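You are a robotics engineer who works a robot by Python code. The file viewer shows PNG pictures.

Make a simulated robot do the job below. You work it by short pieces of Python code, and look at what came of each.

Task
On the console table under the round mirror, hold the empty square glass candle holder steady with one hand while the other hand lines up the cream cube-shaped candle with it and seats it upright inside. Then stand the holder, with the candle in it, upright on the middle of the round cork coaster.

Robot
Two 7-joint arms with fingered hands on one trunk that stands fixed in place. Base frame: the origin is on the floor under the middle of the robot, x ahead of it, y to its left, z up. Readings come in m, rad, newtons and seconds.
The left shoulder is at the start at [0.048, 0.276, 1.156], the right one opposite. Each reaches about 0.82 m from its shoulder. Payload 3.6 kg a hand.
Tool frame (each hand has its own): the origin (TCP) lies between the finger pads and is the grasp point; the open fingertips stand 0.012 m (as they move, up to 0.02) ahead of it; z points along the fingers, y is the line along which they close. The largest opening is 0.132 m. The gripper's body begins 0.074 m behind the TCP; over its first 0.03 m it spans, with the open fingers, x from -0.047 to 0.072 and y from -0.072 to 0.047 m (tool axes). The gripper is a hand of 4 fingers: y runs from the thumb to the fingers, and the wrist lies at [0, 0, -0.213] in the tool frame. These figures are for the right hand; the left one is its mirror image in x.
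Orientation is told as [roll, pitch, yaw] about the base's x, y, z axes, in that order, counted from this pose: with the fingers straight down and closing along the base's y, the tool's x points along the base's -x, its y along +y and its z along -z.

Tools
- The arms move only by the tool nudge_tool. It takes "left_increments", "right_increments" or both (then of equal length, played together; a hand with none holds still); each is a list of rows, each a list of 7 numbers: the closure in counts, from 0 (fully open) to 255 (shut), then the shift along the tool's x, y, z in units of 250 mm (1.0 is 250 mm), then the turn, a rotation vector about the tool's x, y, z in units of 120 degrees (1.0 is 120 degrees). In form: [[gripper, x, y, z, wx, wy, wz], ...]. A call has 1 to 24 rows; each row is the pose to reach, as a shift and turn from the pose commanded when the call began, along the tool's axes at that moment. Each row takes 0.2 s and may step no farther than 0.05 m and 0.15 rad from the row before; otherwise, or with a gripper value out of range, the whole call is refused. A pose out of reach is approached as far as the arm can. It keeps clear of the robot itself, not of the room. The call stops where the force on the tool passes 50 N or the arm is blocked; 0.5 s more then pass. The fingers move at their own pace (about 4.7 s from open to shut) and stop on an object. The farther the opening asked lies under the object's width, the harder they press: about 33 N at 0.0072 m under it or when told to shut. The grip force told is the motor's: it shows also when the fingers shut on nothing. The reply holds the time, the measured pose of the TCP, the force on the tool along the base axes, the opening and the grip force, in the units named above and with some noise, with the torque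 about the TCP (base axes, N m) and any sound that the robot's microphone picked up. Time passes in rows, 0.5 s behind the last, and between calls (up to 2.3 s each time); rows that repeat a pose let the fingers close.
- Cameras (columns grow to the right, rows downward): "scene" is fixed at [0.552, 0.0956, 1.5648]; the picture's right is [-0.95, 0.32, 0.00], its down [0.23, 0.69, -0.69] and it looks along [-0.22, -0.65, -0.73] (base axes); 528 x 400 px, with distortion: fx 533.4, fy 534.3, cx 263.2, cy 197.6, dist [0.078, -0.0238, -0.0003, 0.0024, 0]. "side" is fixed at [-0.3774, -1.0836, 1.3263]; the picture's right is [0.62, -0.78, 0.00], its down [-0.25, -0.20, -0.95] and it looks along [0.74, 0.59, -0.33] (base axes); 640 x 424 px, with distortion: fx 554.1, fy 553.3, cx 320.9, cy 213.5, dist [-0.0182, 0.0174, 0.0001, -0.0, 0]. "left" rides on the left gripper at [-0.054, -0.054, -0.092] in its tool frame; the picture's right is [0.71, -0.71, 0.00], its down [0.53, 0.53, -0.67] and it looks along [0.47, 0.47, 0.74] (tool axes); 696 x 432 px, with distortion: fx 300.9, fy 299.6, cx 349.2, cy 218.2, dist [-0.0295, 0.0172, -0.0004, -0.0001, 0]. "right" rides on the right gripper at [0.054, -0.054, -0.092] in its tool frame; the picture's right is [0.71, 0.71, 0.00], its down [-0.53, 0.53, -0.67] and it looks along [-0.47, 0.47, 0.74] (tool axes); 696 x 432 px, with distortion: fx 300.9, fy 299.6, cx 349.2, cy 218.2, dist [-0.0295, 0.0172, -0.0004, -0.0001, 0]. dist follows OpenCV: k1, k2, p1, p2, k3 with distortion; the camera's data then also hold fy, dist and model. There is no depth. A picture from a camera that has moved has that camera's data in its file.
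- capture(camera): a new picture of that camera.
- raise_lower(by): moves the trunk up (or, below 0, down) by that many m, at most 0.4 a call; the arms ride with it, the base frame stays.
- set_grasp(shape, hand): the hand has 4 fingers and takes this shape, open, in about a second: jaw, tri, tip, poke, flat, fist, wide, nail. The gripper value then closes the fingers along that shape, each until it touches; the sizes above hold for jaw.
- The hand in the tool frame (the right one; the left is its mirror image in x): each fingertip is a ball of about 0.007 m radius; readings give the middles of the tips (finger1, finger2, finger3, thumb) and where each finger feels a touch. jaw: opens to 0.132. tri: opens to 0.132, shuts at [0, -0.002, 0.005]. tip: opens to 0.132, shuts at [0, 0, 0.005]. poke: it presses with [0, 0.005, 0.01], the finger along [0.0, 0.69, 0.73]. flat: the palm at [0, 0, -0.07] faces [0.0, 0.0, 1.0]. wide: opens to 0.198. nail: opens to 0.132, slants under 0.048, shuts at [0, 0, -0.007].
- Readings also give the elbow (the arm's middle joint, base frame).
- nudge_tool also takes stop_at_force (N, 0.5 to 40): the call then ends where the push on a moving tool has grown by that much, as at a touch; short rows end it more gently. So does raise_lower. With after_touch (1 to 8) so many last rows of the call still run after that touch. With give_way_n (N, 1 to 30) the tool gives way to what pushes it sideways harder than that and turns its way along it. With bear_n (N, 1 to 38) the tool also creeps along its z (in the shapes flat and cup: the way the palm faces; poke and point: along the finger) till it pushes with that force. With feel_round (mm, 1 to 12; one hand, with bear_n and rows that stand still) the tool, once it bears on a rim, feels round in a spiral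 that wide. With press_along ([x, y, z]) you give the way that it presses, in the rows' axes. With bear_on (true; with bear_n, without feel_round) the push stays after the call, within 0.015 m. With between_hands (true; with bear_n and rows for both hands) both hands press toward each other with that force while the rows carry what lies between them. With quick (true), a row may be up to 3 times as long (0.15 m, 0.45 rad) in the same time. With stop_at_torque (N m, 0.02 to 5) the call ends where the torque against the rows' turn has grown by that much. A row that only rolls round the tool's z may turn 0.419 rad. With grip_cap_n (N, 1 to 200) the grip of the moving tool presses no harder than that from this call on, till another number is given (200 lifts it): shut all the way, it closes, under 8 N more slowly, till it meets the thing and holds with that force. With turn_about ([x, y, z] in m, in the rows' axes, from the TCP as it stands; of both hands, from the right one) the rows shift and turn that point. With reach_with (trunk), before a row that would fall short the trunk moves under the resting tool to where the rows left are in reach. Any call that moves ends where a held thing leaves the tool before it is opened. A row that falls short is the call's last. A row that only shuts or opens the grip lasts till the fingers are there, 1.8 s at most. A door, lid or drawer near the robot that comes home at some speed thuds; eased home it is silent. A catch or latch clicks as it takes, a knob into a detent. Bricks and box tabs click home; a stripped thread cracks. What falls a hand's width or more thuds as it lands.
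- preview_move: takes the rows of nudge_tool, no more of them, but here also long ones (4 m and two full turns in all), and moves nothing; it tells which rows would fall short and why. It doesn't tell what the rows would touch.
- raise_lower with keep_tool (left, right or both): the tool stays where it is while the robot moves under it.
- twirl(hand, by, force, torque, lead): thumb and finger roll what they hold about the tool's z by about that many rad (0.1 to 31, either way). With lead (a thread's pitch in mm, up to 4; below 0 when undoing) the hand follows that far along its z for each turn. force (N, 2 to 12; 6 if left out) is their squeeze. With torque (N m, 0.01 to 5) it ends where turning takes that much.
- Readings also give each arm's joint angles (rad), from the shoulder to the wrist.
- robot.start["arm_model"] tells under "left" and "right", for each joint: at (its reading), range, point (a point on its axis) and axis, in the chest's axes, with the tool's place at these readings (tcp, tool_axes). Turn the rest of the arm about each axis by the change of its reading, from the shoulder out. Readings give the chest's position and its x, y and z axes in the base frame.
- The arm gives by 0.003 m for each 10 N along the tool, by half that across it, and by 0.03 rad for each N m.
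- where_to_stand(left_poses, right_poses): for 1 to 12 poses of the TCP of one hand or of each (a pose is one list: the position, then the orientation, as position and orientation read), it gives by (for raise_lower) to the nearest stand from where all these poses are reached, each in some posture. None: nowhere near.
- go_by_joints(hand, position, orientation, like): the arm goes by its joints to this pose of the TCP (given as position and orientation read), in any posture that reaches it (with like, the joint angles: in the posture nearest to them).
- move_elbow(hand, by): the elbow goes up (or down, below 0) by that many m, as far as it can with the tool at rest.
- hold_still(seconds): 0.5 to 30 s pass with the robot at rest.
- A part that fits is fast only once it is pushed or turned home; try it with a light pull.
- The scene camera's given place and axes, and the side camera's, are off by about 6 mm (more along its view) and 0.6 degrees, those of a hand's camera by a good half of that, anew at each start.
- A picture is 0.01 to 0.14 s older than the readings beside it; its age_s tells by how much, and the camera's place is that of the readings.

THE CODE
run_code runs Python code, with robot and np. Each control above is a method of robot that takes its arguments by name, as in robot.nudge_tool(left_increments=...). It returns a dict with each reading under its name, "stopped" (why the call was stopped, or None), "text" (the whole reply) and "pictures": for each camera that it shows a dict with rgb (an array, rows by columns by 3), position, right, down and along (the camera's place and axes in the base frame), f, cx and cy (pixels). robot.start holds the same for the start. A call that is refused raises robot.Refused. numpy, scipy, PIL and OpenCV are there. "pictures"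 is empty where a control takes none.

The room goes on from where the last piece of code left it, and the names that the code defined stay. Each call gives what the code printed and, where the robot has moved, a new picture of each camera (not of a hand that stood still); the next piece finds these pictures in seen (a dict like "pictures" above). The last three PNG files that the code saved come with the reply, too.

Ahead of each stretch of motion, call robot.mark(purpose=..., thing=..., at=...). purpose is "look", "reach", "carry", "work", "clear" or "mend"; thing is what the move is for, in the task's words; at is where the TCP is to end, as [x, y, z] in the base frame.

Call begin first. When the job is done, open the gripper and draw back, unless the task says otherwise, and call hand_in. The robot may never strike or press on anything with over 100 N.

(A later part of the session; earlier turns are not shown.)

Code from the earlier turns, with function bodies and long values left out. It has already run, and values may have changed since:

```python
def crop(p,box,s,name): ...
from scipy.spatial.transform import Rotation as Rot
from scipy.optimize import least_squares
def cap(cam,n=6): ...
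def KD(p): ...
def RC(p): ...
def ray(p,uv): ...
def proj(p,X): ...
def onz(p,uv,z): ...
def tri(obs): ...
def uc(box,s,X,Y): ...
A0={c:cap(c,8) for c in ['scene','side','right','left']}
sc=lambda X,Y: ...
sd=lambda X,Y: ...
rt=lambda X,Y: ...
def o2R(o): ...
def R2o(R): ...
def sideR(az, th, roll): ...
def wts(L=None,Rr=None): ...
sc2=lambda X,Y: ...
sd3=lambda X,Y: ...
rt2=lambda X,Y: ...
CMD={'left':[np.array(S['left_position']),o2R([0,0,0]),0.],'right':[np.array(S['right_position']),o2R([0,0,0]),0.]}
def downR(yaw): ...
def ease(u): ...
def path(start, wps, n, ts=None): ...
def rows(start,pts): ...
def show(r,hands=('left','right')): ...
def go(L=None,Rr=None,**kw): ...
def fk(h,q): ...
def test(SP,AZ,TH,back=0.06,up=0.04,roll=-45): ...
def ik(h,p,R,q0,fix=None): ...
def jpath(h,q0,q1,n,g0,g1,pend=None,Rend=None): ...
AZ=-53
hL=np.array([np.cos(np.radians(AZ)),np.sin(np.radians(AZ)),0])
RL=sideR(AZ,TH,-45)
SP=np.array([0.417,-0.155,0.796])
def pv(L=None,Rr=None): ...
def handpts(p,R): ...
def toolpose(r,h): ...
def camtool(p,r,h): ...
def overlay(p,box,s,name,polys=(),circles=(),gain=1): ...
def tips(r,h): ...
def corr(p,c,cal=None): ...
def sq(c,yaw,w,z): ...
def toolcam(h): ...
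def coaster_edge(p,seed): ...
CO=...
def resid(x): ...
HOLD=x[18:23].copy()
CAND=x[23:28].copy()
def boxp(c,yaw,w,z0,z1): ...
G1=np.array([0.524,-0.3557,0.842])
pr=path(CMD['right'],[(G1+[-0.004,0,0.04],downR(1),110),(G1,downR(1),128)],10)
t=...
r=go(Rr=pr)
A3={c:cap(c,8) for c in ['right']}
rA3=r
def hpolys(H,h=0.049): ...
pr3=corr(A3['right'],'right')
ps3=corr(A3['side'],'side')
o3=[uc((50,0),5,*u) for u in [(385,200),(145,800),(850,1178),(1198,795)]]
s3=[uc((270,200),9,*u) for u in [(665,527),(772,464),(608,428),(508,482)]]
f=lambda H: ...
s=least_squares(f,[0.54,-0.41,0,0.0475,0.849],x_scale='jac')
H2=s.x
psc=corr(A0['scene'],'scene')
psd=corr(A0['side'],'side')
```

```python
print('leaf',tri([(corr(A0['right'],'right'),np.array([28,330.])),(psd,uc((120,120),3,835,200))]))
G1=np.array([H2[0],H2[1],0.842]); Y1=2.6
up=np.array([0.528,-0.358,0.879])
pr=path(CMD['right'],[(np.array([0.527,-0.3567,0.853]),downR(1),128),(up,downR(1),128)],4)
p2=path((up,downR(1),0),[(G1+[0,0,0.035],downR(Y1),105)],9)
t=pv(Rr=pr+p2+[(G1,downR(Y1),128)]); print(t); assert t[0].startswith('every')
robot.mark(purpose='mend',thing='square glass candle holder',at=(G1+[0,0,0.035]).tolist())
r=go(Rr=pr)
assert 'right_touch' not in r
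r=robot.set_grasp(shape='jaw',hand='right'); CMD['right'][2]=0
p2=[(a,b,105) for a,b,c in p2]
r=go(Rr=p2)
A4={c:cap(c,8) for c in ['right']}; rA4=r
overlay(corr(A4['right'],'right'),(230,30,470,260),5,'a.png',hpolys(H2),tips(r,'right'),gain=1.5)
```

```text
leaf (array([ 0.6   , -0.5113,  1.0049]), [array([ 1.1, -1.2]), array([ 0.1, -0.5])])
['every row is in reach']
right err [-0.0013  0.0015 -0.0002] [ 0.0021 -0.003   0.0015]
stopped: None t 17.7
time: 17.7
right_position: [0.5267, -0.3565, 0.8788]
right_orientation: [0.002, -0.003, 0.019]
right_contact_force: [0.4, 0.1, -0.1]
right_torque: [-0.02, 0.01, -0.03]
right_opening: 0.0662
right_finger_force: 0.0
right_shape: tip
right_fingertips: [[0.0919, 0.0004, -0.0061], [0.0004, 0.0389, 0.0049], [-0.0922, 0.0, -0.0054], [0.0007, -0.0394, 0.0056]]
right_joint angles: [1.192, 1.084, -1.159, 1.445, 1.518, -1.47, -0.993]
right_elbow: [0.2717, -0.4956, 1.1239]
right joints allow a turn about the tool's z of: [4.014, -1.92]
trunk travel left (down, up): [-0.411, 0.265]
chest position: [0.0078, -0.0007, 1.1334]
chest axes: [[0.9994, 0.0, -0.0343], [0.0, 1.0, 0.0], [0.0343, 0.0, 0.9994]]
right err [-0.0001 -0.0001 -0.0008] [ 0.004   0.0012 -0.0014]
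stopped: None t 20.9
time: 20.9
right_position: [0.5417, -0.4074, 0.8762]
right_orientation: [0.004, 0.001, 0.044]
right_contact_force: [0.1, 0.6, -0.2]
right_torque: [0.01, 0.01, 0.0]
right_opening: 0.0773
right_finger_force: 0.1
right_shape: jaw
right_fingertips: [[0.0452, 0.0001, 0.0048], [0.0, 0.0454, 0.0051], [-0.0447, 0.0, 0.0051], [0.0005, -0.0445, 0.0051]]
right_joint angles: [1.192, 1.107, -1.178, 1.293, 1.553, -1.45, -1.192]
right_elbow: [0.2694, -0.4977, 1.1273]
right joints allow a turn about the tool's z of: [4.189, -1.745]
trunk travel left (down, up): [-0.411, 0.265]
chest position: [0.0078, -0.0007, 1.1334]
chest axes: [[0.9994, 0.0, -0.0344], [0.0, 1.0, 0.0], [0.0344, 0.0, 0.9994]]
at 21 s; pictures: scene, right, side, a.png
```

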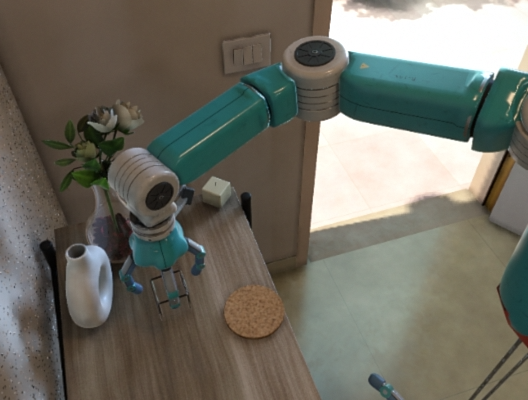

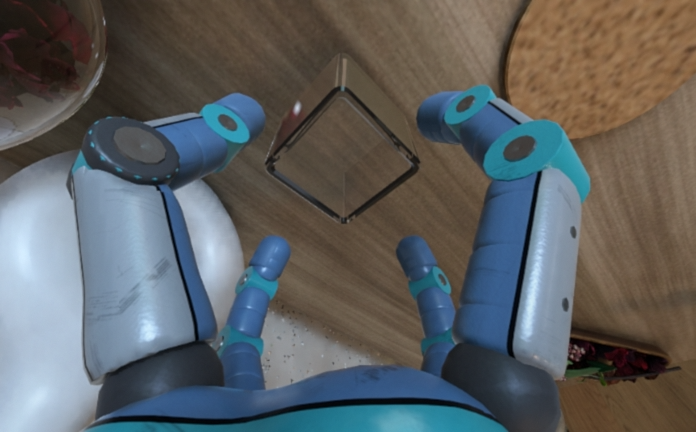

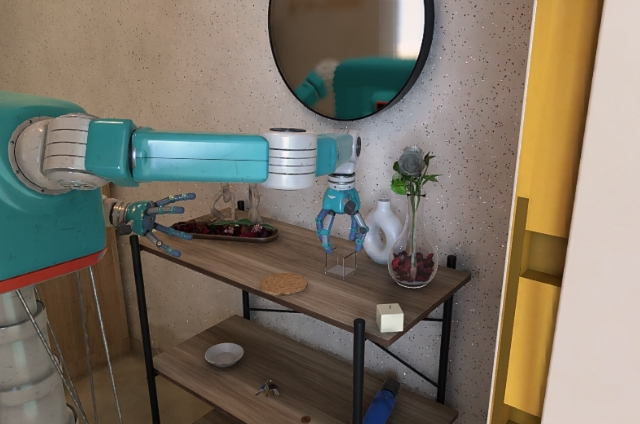

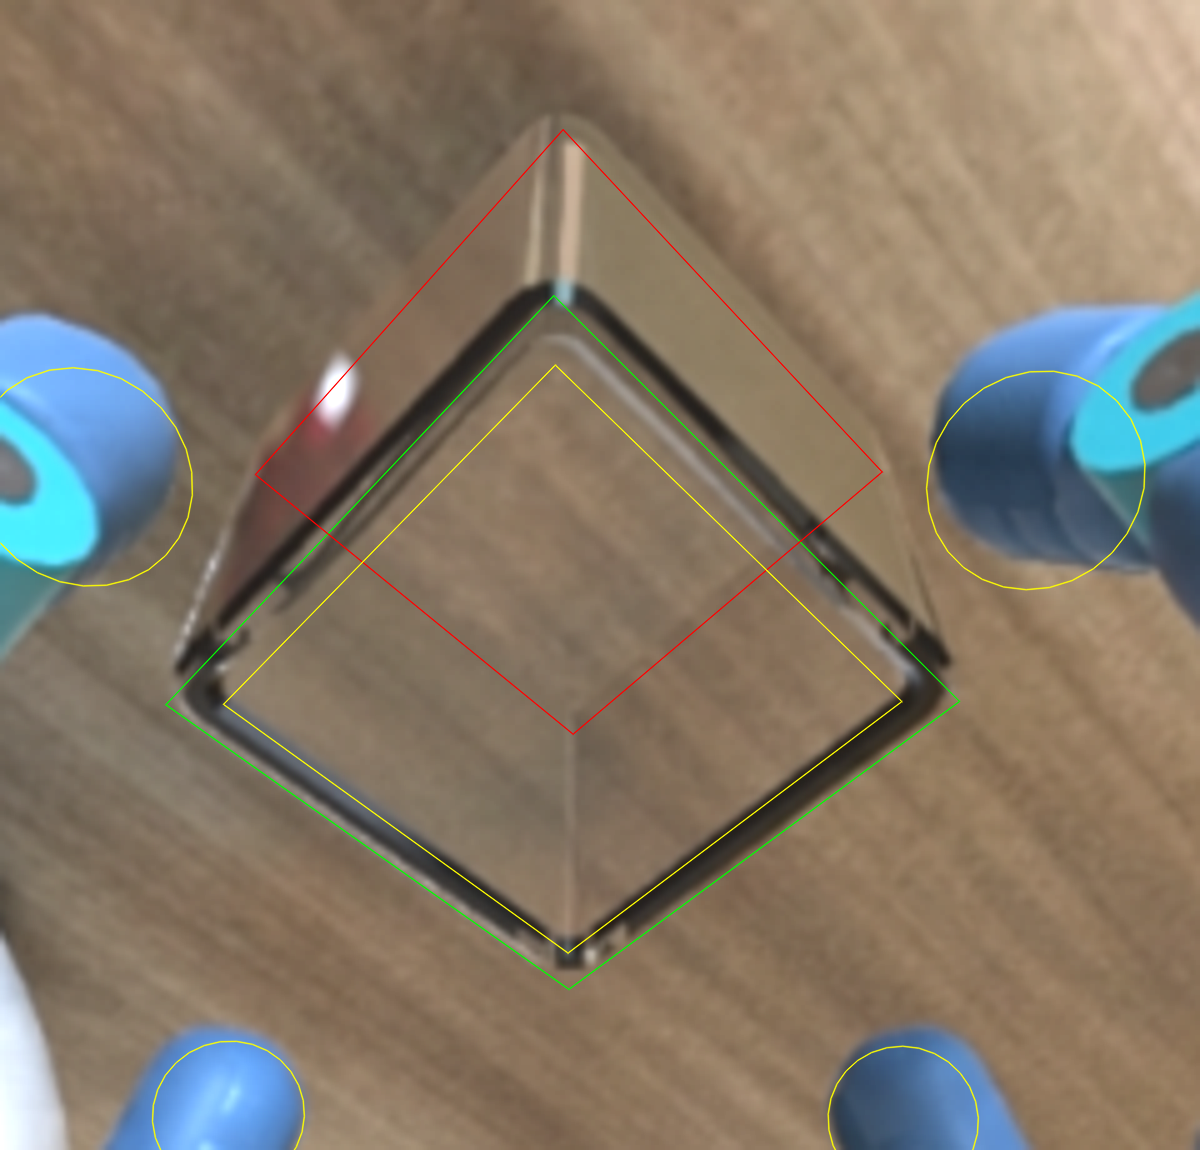

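```python
G1=np.array([0.5409,-0.4082,0.842])
robot.mark(purpose='reach',thing='square glass candle holder',at=G1.tolist())
pr=path(CMD['right'],[(G1,downR(Y1),128)],5)+[(G1,downR(Y1),140),(G1,downR(Y1),175)]
r=go(Rr=pr,grip_cap_n=10)
A5={c:cap(c,8) for c in ['right']}; rA5=r
overlay(corr(A5['right'],'right'),(220,50,470,290),5,'a.png',hpolys([*r['right_position'][:2],Y1,0,0.849]),tips(r,'right'),gain=1.5)
```

```text
right err [ 0.0004  0.0001 -0.0002] [ 0.004   0.0012 -0.0014]
stopped: None t 23.7
time: 23.7
right_position: [0.5413, -0.4081, 0.8418]
right_orientation: [0.004, 0.001, 0.044]
right_contact_force: [1.1, -0.1, 0.4]
right_mean force: [0.03, 0.18, 0.38]
right_torque: [-0.02, 0.04, 0.01]
right_opening: 0.0494
right_finger_force: 10.1
right_shape: jaw
right_fingertips: [[0.031, -0.0002, 0.0051], [0.0, 0.0301, 0.0055], [-0.0304, -0.0001, 0.0052], [-0.0004, -0.0296, 0.0049]]
right_touch: [[0.0266, 0.0, 0.0056], [0.0, 0.027, 0.0045], [-0.0259, 0.0001, 0.0047], [0.0004, -0.0258, 0.005]]
right_joint angles: [1.14, 1.072, -1.187, 1.262, 1.524, -1.393, -1.204]
right_elbow: [0.2709, -0.4951, 1.1071]
right joints allow a turn about the tool's z of: [4.189, -1.745]
trunk travel left (down, up): [-0.411, 0.265]
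chest position: [0.0079, -0.0008, 1.1334]
chest axes: [[0.9994, 0.0, -0.0344], [0.0, 1.0, 0.0001], [0.0344, -0.0001, 0.9994]]
at 24 s; pictures: scene, right, side, a.png
```

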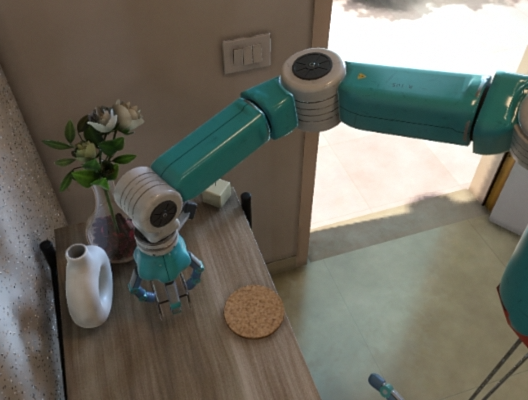

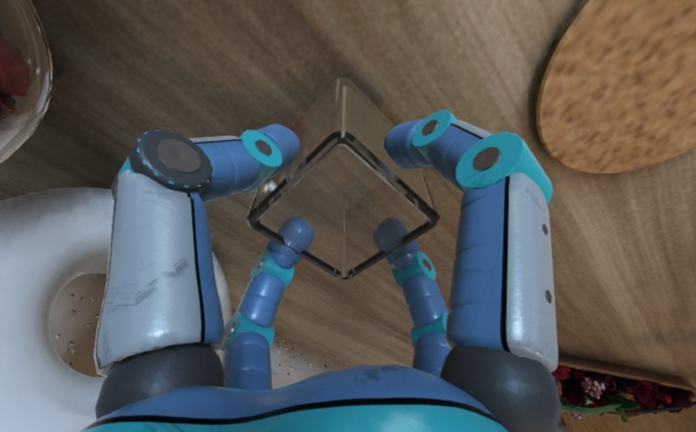

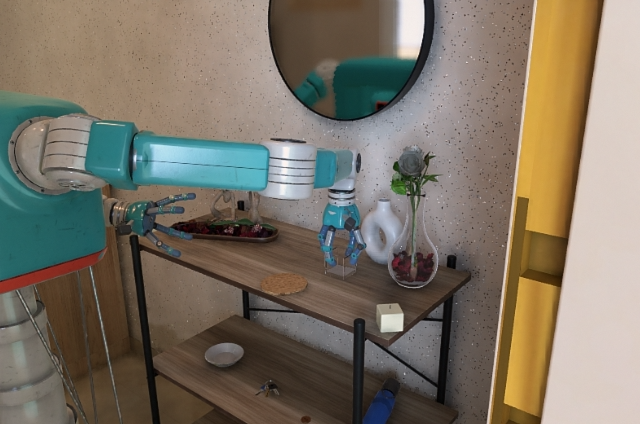

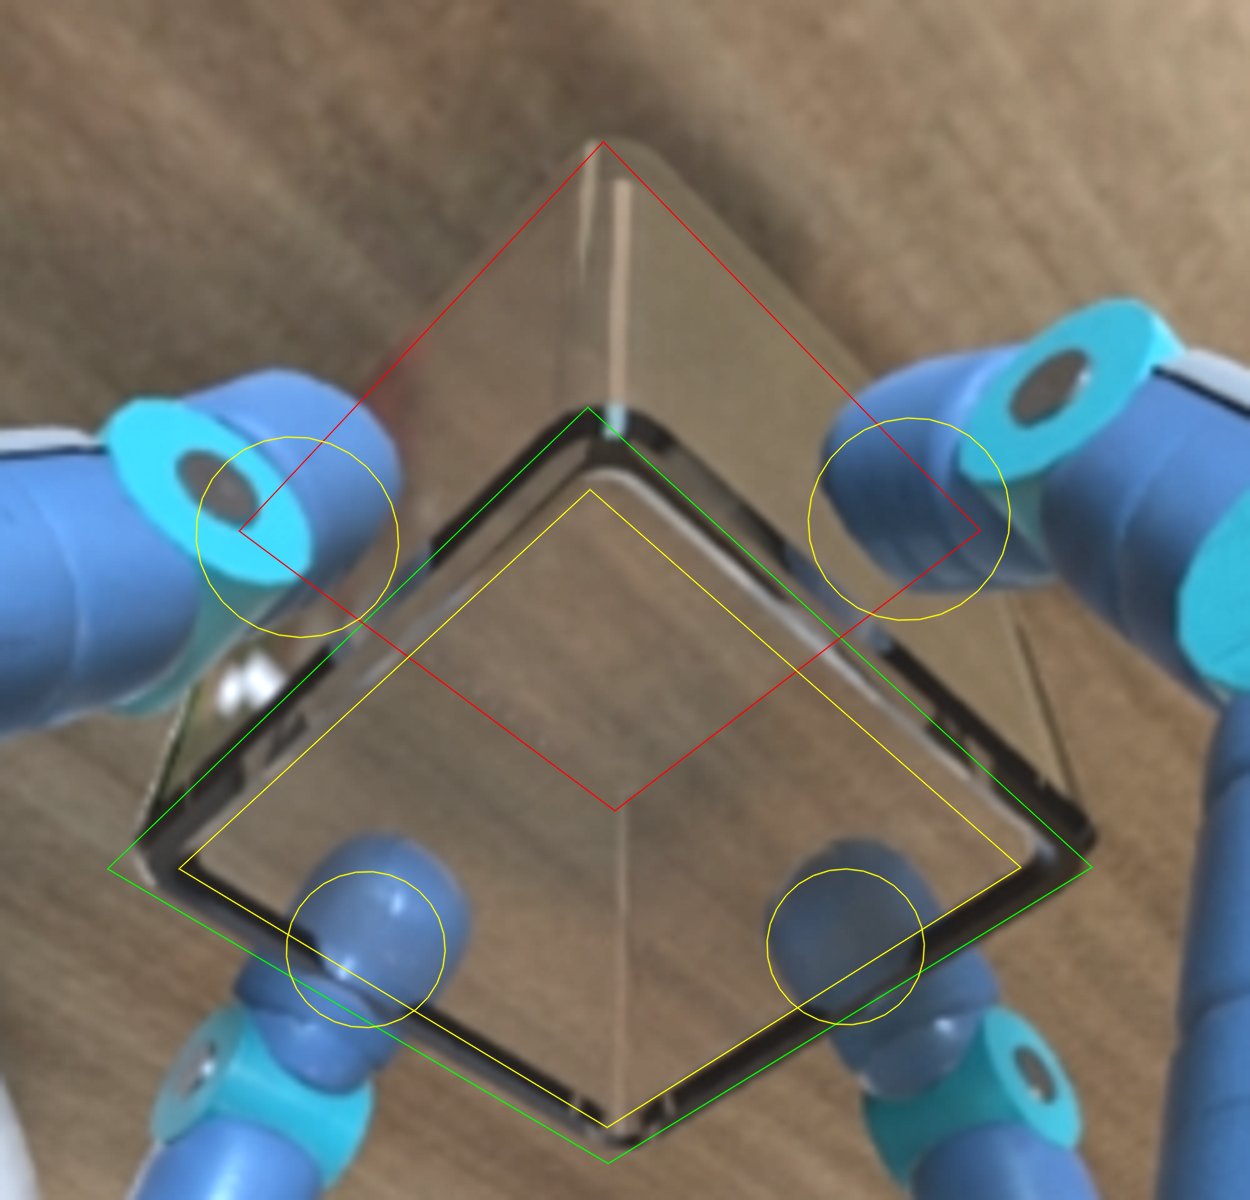

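```python
YS=AZ+90; GS=np.array([SP[0],SP[1],0.842])
pr=path(CMD['right'],[(G1+[-0.006,0.010,0.028],downR(Y1+1),175),(np.array([0.475,-0.28,0.885]),downR(20),175),(GS+[0.004,-0.008,0.028],downR(YS),175),(GS+[0,0,0.004],downR(YS),175)],16)
pl=[(CMD['left'][0],CMD['left'][1],62)]*16
t=pv(Rr=pr); print(t); assert t[0].startswith('every')
robot.mark(purpose='carry',thing='square glass candle holder',at=GS.tolist())
r=go(L=pl,Rr=pr)
assert r['stopped'] is None
r=go(Rr=[(GS+[0,0,dz],downR(YS),175) for dz in [0.002,0.0005,-0.0005,-0.0015]],stop_at_force=2.5)
A6={c:cap(c,8) for c in ['right','left','side']}; rA6=r
```

```text
['every row is in reach']
left err [ 0.0011 -0.0008 -0.0003] [ 0.0003 -0.0028 -0.0006]
right err [0.0002 0.0001 0.0001] [-0.0014  0.0052  0.0032]
stopped: None t 27.4
time: 27.4
left_position: [0.3675, -0.0887, 0.8957]
left_orientation: [1.353, -0.771, -2.343]
left_contact_force: [-0.5, 0.5, -0.9]
left_torque: [0.03, 0.01, 0.01]
left_opening: 0.0961
left_finger_force: 0.0
left_shape: jaw
left_fingertips: [[-0.0556, 0.0, 0.0051], [0.0004, 0.0559, 0.0047], [0.0563, 0.0005, 0.0046], [0.0, -0.0559, 0.0053]]
left_joint angles: [0.897, 0.487, -1.496, 2.1, -0.534, -0.874, 2.253]
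left_elbow: [0.2833, 0.3647, 0.9555]
right_position: [0.4172, -0.1549, 0.8461]
right_orientation: [0.002, 0.005, 0.649]
right_contact_force: [1.1, -0.7, -2.3]
right_torque: [0.02, -0.01, 0.01]
right_opening: 0.0495
right_finger_force: 9.6
right_shape: jaw
right_fingertips: [[0.031, -0.0002, 0.0051], [0.0, 0.0301, 0.0055], [-0.0304, -0.0001, 0.0052], [-0.0004, -0.0296, 0.0049]]
right_touch: [[0.0263, 0.0002, 0.0048], [-0.0001, 0.0275, 0.0046], [-0.0267, -0.0004, 0.0048], [-0.0001, -0.0258, 0.005]]
right_joint angles: [1.248, 0.806, -1.286, 1.885, 1.384, -1.475, -0.895]
right_elbow: [0.3193, -0.4225, 1.0928]
left joints allow a turn about the tool's z of: [3.142, -2.618]
right joints allow a turn about the tool's z of: [4.014, -2.094]
trunk travel left (down, up): [-0.411, 0.265]
chest position: [0.0082, 0.0001, 1.1323]
chest axes: [[0.9994, 0.0, -0.035], [0.0, 1.0, 0.0001], [0.035, -0.0001, 0.9994]]
right err [-0.0011  0.0003  0.0006] [-0.0006  0.0058 -0.0008]
stopped: None t 28.7
time: 28.7
right_position: [0.4159, -0.1547, 0.8411]
right_orientation: [0.003, 0.005, 0.645]
right_contact_force: [0.5, 0.1, 0.9]
right_torque: [0.02, -0.01, 0.0]
right_opening: 0.0495
right_finger_force: 9.7
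right_shape: jaw
right_fingertips: [[0.031, -0.0002, 0.0051], [0.0, 0.0301, 0.0055], [-0.0304, -0.0001, 0.0052], [-0.0004, -0.0296, 0.0049]]
right_touch: [[0.0266, 0.0002, 0.0061], [-0.0003, 0.0278, 0.0052], [-0.0265, -0.0003, 0.0048], [0.0002, -0.0258, 0.0056]]
right_joint angles: [1.241, 0.805, -1.292, 1.883, 1.375, -1.468, -0.895]
right_elbow: [0.3163, -0.4221, 1.0904]
right joints allow a turn about the tool's z of: [4.014, -2.094]
trunk travel left (down, up): [-0.411, 0.265]
chest position: [0.0081, 0.0002, 1.1323]
chest axes: [[0.9994, 0.0, -0.0349], [0.0, 1.0, 0.0], [0.0349, 0.0, 0.9994]]
at 29 s; pictures: scene, right, left, side
```

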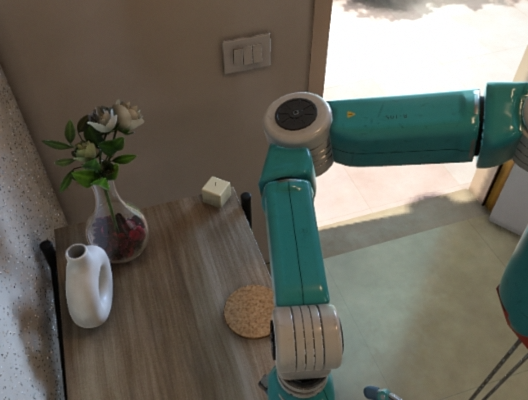

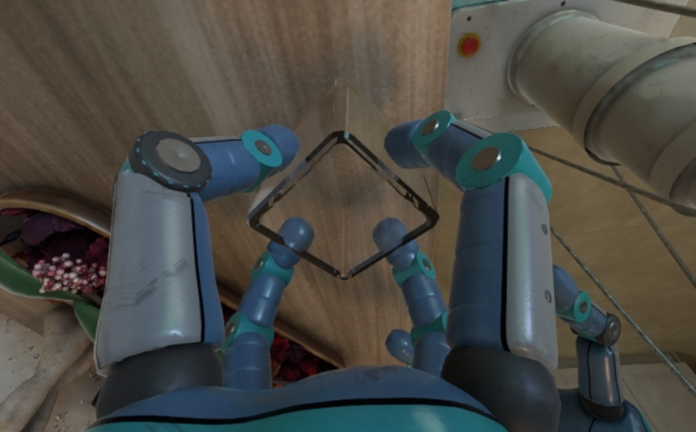

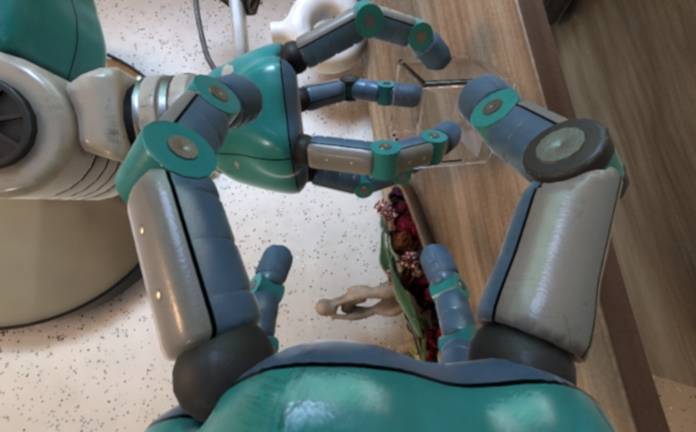

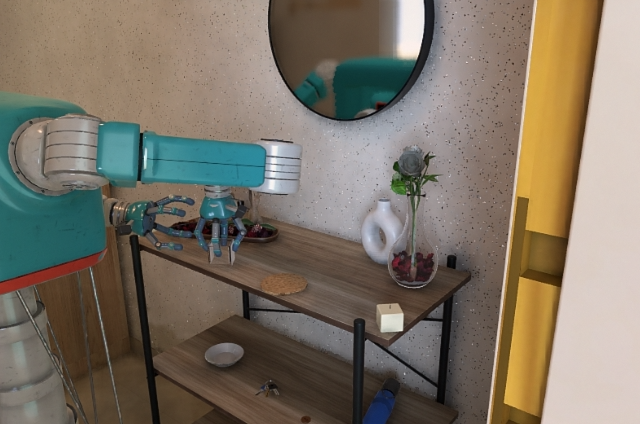

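```python
tc=corr(toolcam('right'),'right')
def onplane(p,uv,n,d):
    o,v=ray(p,uv); n=np.array(n,float); return o+v*(d-n@o)/(n@v)
print('knuckle',onplane(tc,(178,154),(1,0,0),0.008),onplane(tc,(486,159),(0,1,0),-0.008),'distal',onplane(tc,(263,147),(1,0,0),0.0067))
overlay(corr(A6['side'],'side'),(360,285,420,345),10,'a.png',boxp(CAND[:2],CAND[2],CAND[3],CAND[4]-0.036,CAND[4]))
YC=44.0; CH=np.array([CAND[0],CAND[1],0.875])
up=GS+[0.003,-0.006,0.042]
pr=[(GS+[0,0,-0.001],downR(YS),125)]+path((GS,downR(YS),125),[(GS+[0,0,0.026],downR(YS),110),(up,downR(YS),95)],5)
p2=path((up,downR(YS),0),[(np.array([0.42,-0.38,0.915]),downR(40),70),(CH,downR(YC),135)],16)
t=pv(Rr=pr+p2+[(CH-[0,0,0.04],downR(YC),135)]); print(t); assert t[0].startswith('every')
robot.mark(purpose='clear',thing='square glass candle holder',at=up.tolist())
r=go(Rr=pr)
A7={c:cap(c,8) for c in ['right','left','side']}; rA7=r
H3=np.array([0.417,-0.155,YS,0.048,0.849])
overlay(corr(A7['right'],'right'),(230,30,470,260),5,'b.png',hpolys(H3),gain=1.5)
overlay(corr(A7['left'],'left'),(370,30,550,200),7,'c.png',hpolys(H3),gain=1.5)
```

```text
knuckle [ 0.008  -0.0527 -0.0359] [ 0.0517 -0.008  -0.0366] distal [ 0.0067 -0.0374 -0.0115]
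['every row is in reach']
right err [-0.0009 -0.0009 -0.0003] [-0.0006  0.0058 -0.0008]
stopped: None t 31.3
time: 31.3
right_position: [0.4191, -0.1619, 0.8837]
right_orientation: [0.003, 0.005, 0.645]
right_contact_force: [-0.3, -0.7, -1.2]
right_torque: [0.0, -0.06, 0.0]
right_opening: 0.0815
right_finger_force: 0.0
right_shape: jaw
right_fingertips: [[0.0472, 0.0004, 0.0053], [-0.0005, 0.0478, 0.0047], [-0.0474, -0.0002, 0.0044], [0.0003, -0.0485, 0.0053]]
right_joint angles: [1.297, 0.85, -1.236, 1.915, 1.459, -1.527, -0.902]
right_elbow: [0.3199, -0.4309, 1.1148]
right joints allow a turn about the tool's z of: [4.014, -2.094]
trunk travel left (down, up): [-0.411, 0.265]
chest position: [0.008, 0.0002, 1.1323]
chest axes: [[0.9994, 0.0, -0.0349], [0.0, 1.0, 0.0], [0.0349, 0.0, 0.9994]]
at 31 s; pictures: scene, right, side, a.png, b.png, c.png
```

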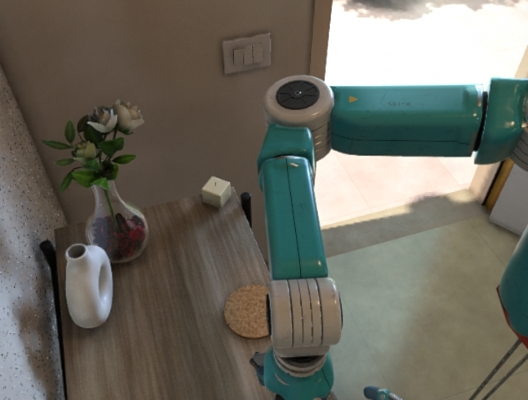

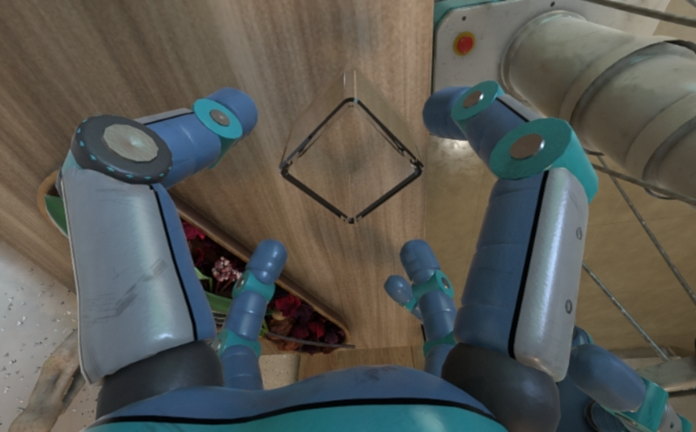

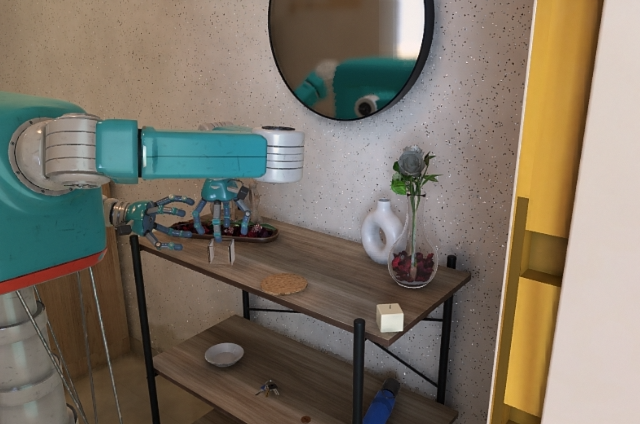

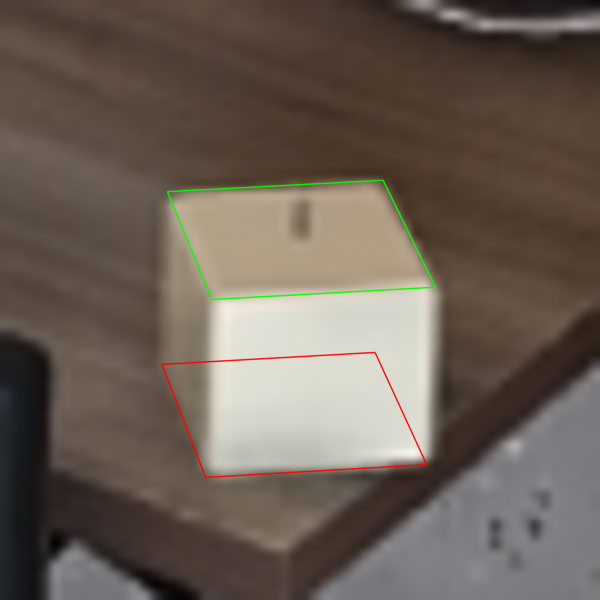

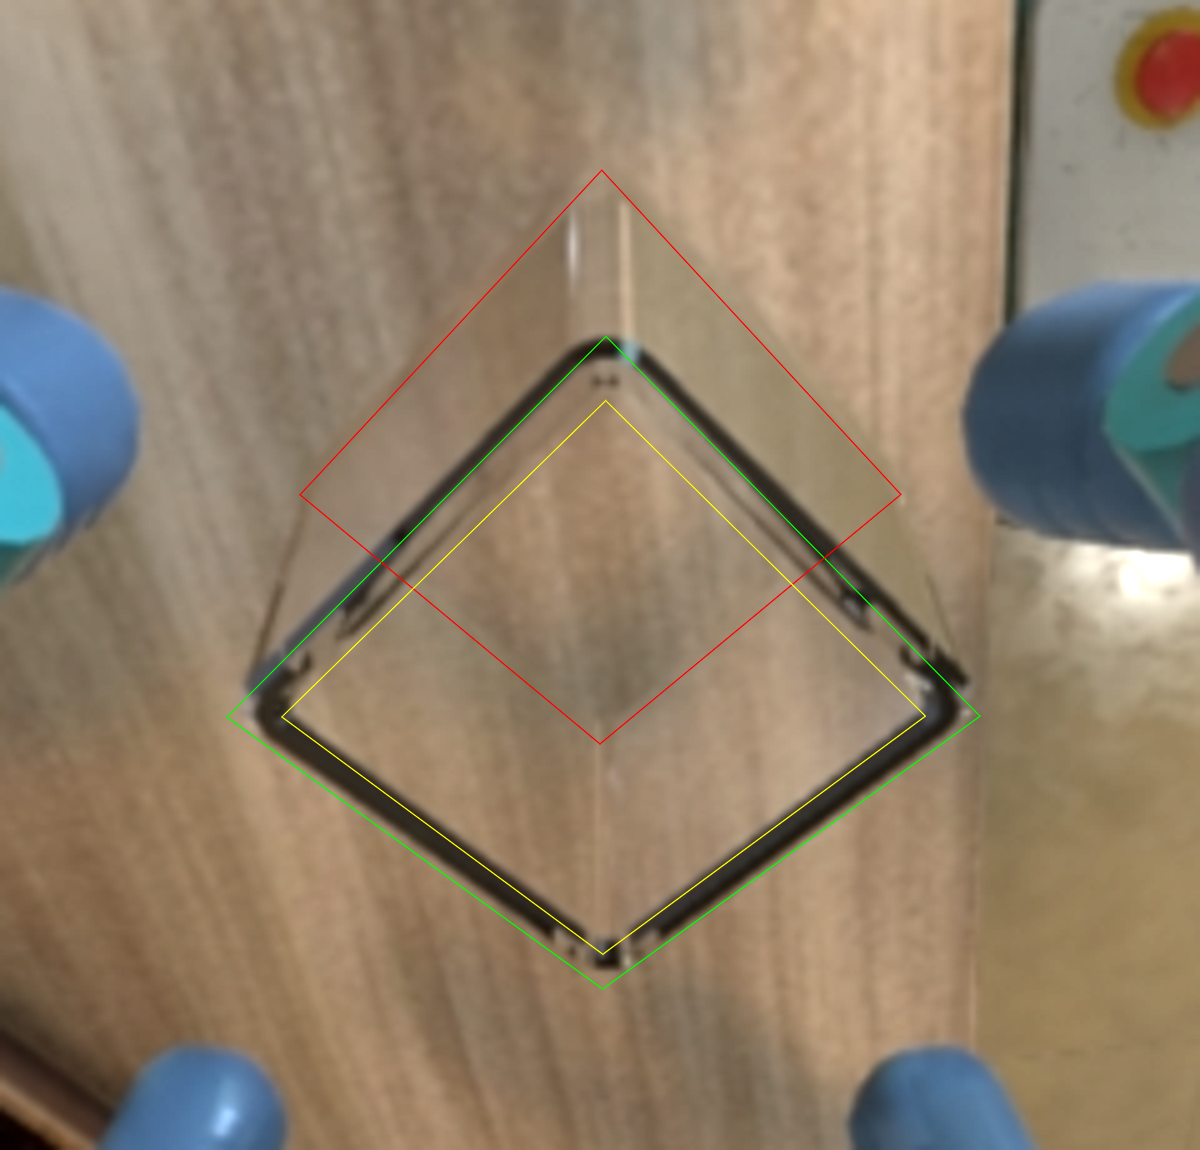

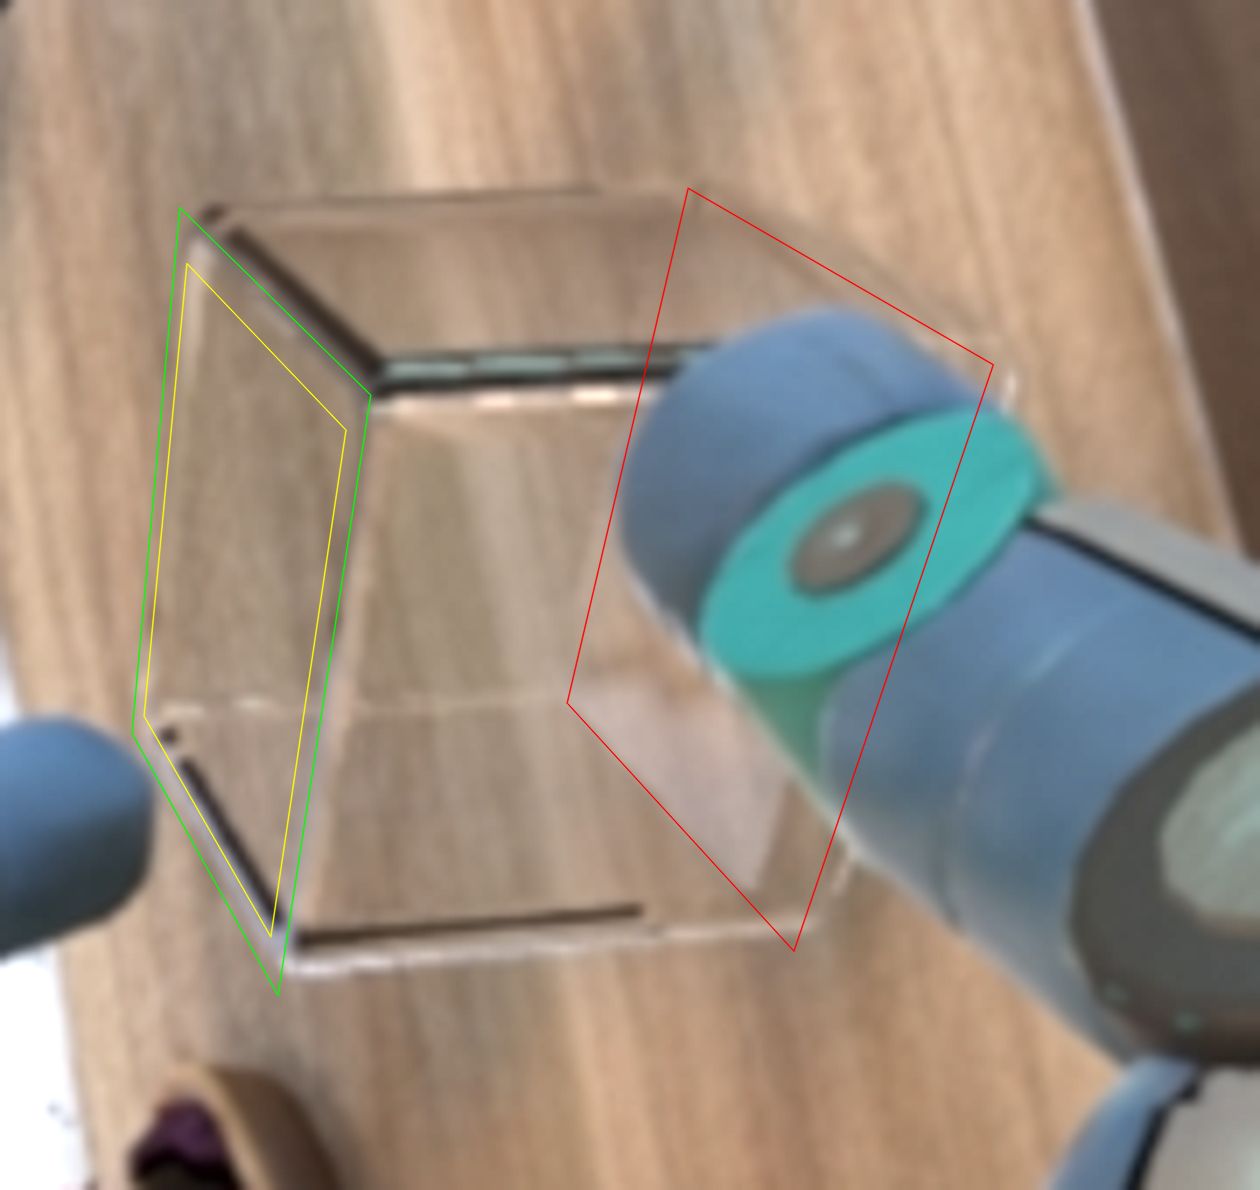

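```python
HC=np.array([0.4168,-0.1553,0.0])
Lg=HC-0.012*hL+[0,0,0.867]; Lm=Lg-0.038*hL+[0,0,0.003]
robot.mark(purpose='reach',thing='cream cube-shaped candle',at=[CH[0],CH[1],0.835])
r=robot.set_grasp(shape='tip',hand='right'); CMD['right'][2]=0
p2=[(a,b,min(130,12*(i+1))) for i,(a,b,c) in enumerate(p2)]
pl=[tuple(CMD['left'])]*8+path(CMD['left'],[(Lm,RL,62)],8)
t=pv(L=pl,Rr=p2); print(t); assert t[0].startswith('every')
r=go(L=pl,Rr=p2)
A8={c:cap(c,8) for c in ['right','left','side']}; rA8=r
overlay(corr(A8['right'],'right'),(250,30,440,220),6,'b.png',boxp(CAND[:2],CAND[2],CAND[3],CAND[4]-0.036,CAND[4]))
overlay(corr(A8['left'],'left'),(300,20,560,260),5,'c.png',hpolys(H3),tips(r,'left'),gain=1.5)
```

```text
['every row is in reach']
left err [0.0003 0.0001 0.0003] [ 0.0003 -0.0028 -0.0006]
right err [0.0004 0.0002 0.0009] [ 0.0034 -0.0064 -0.004 ]
stopped: None t 35.9
time: 35.9
left_position: [0.387, -0.1153, 0.8703]
left_orientation: [1.353, -0.771, -2.343]
left_contact_force: [0.0, -1.0, -0.9]
left_torque: [0.0, 0.0, 0.01]
left_opening: 0.0961
left_finger_force: 0.0
left_shape: jaw
left_fingertips: [[-0.0556, 0.0, 0.0051], [0.0004, 0.0559, 0.0047], [0.0563, 0.0005, 0.0046], [0.0, -0.0559, 0.0053]]
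left_joint angles: [0.869, 0.391, -1.477, 1.915, -0.581, -0.782, 2.286]
left_elbow: [0.2759, 0.3418, 0.9423]
right_position: [0.4072, -0.6159, 0.8759]
right_orientation: [-0.002, -0.007, 0.764]
right_contact_force: [-0.3, -1.0, -0.7]
right_torque: [-0.01, 0.01, 0.02]
right_opening: 0.0642
right_finger_force: 0.0
right_shape: tip
right_fingertips: [[0.0926, 0.0, -0.0059], [-0.0001, 0.0391, 0.0049], [-0.0963, -0.0004, -0.0094], [0.0002, -0.0381, 0.0056]]
right_joint angles: [0.894, 1.627, -1.168, 1.405, 1.775, -1.248, -2.363]
right_elbow: [0.1292, -0.5817, 1.1752]
left joints allow a turn about the tool's z of: [2.967, -2.618]
right joints allow a turn about the tool's z of: [5.411, -0.524]
trunk travel left (down, up): [-0.411, 0.265]
chest position: [0.0078, 0.0001, 1.1353]
chest axes: [[0.9994, 0.0, -0.034], [0.0, 1.0, -0.0001], [0.034, 0.0001, 0.9994]]
at 36 s; pictures: scene, right, left, side, b.png, c.png
```

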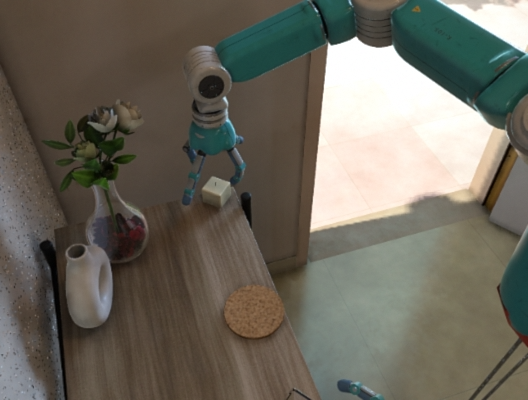

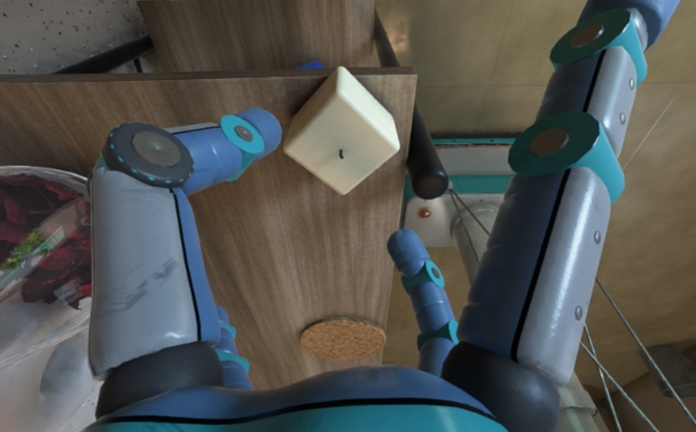

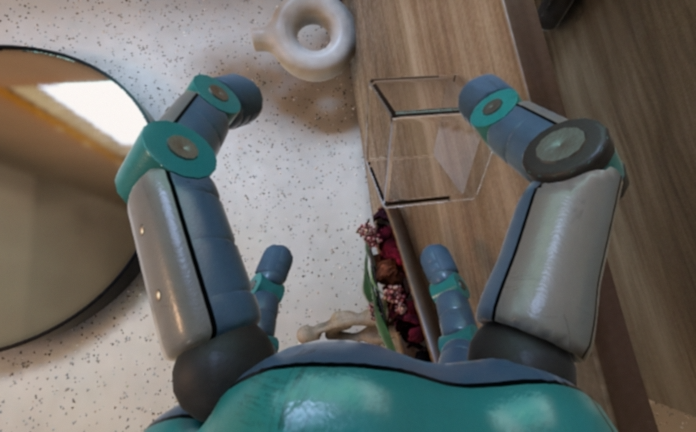

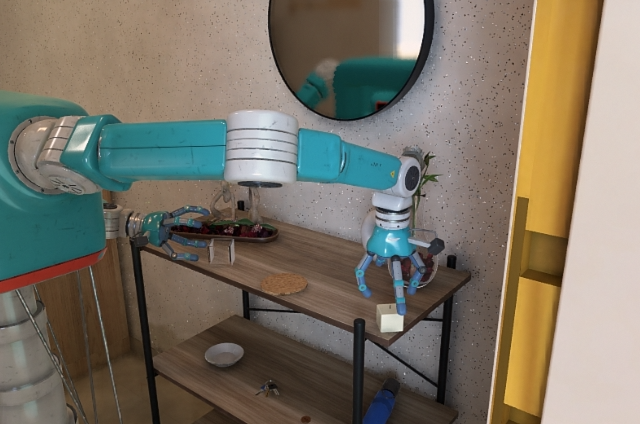

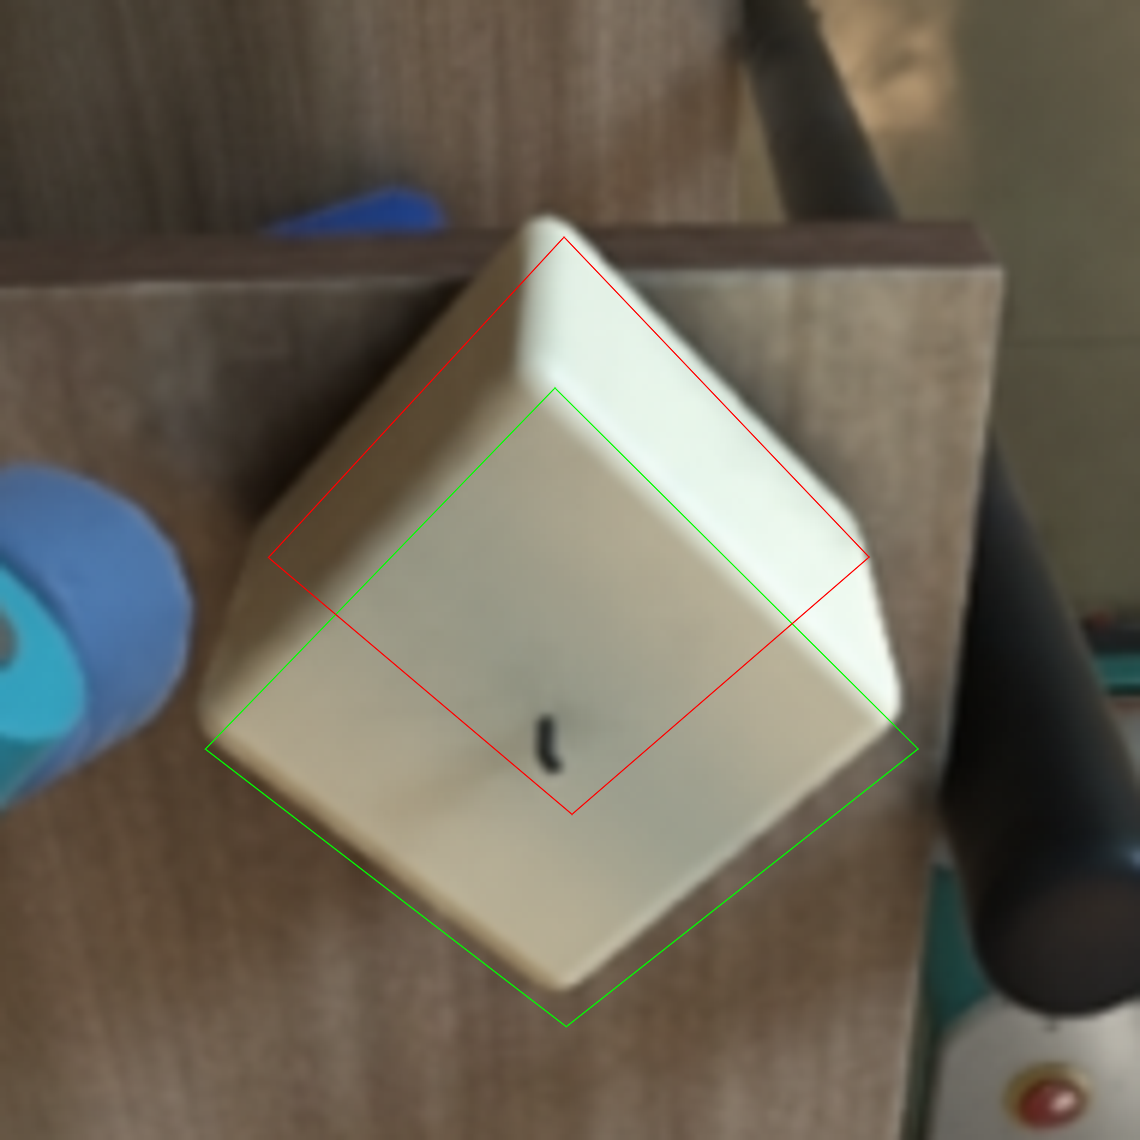

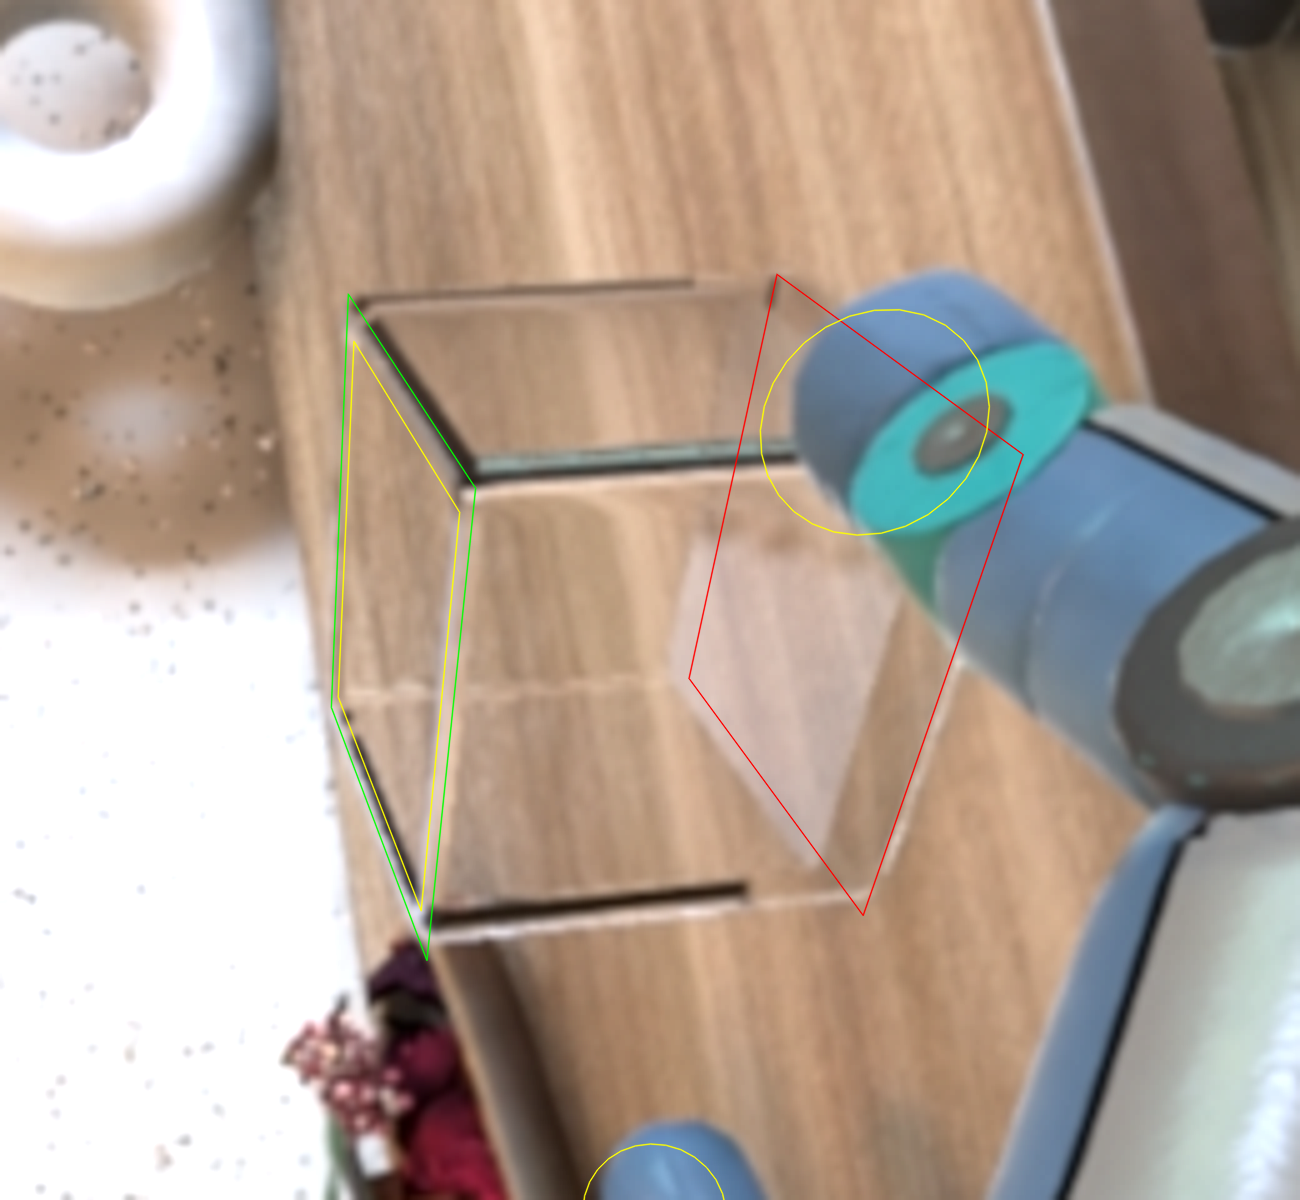

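```python
from scipy.spatial import ConvexHull
o5=[uc((220,50),5,*u) for u in [(165,860),(607,440),(1065,855),(618,1145)]]
s=least_squares(lambda H:(proj(tc,sq(H[:2],H[2],0.0478,H[3]))-o5).ravel(),[0,0,0,-0.007],x_scale='jac'); print('held holder in tool',s.x,s.fun)
sph=Rot.random(300,random_state=1).apply([0,0,1])
def rbox(c,R,half,rad):
    cs=np.array([[a,b,d] for a in(-1,1) for b in(-1,1) for d in(-1,1)])*(np.array(half)-rad)
    return (np.array(c)+cs@R.T)
def sil_res(p,cs,rad,uvs):
    P_=proj(p,(cs[:,None]+rad*sph[None]).reshape(-1,3)); eq=ConvexHull(P_).equations
    return (np.array(uvs)@eq[:,:2].T+eq[:,2]).max(1)
def Rz(d): return Rot.from_euler('z',d,degrees=True).as_matrix()
sil=[uc((250,30),6,*u) for u in [(545,214),(620,268),(720,372),(820,478),(872,580),(892,660),(860,750),(740,847),(620,946),(560,991),(500,956),(380,861),(260,768),(212,660),(240,575),(300,480),(400,368),(480,276)]]
p8=corr(A8['right'],'right')
def f(v):
    cs=rbox([v[0],v[1],v[4]-v[5]/2],Rz(v[2]),[v[3]/2,v[3]/2,v[5]/2],v[6])
    e=[sil_res(p8,cs,v[6],sil)/0.4,[(v[6]-0.002)/0.001,(v[5]-0.0355)/0.001]]
    e.append((proj(p8,[v[0],v[1],v[4]])[0]-uc((250,30),6,546,722))/0.6)
    for k,pp in (('sc',psc),('sd',psd)): e.append((proj(pp,sq(v[:2],v[2],v[3]-0.001,v[4]-0.0005))-CO[k]).ravel()/1.0)
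    return np.concatenate(e)
s=least_squares(f,[0.4068,-0.618,44,0.041,0.836,0.036,0.002],x_scale=[1e-3,1e-3,1,1e-3,1e-3,1e-3,1e-3]); print(s.x,s.fun.round(1)); C2=s.x
print(camtool(A8['right'],rA8,'right')[0])
print('cam vs cmd',CMD['right'][1].T@(A8['right']['position']-CMD['right'][0]))
print('post',tri([(psc,uc((0,0),2,492,391)),(psd,uc((120,120),3,717,602)),(p8,uc((250,30),6,1075,935))]))
```

```text
held holder in tool [-0.0009  0.0019 -0.1081 -0.0073] [-0.7413 -0.0506 -0.236   0.4725  0.6394  0.8384  0.4765 -1.6581]
[ 0.4077 -0.6182 44.2699  0.0417  0.8356  0.0374  0.0025] [-0.5  1.   1.3  1.  -0.4 -0.5 -0.9 -0.9 -0.3  0.3  1.1  0.2  0.1 -0.3
  0.3 -0.7 -0.5  0.3  0.5  1.9  0.8 -0.6 -0.8 -0.4 -0.7 -0.4 -0.8 -0.
 -0.6  0.1  1.3  1.3  0.8  0.3  1.1  0.5  1.5  1.3]
[ 0.0537 -0.0537 -0.0909]
cam vs cmd [ 0.0541 -0.0535 -0.0915]
post (array([ 0.3571, -0.5847,  0.8222]), [array([-0.3,  0.2]), array([0.7, 0.6]), array([1.6, 2.7])])
at 36 s; pictures: none, as the robot has not moved
```

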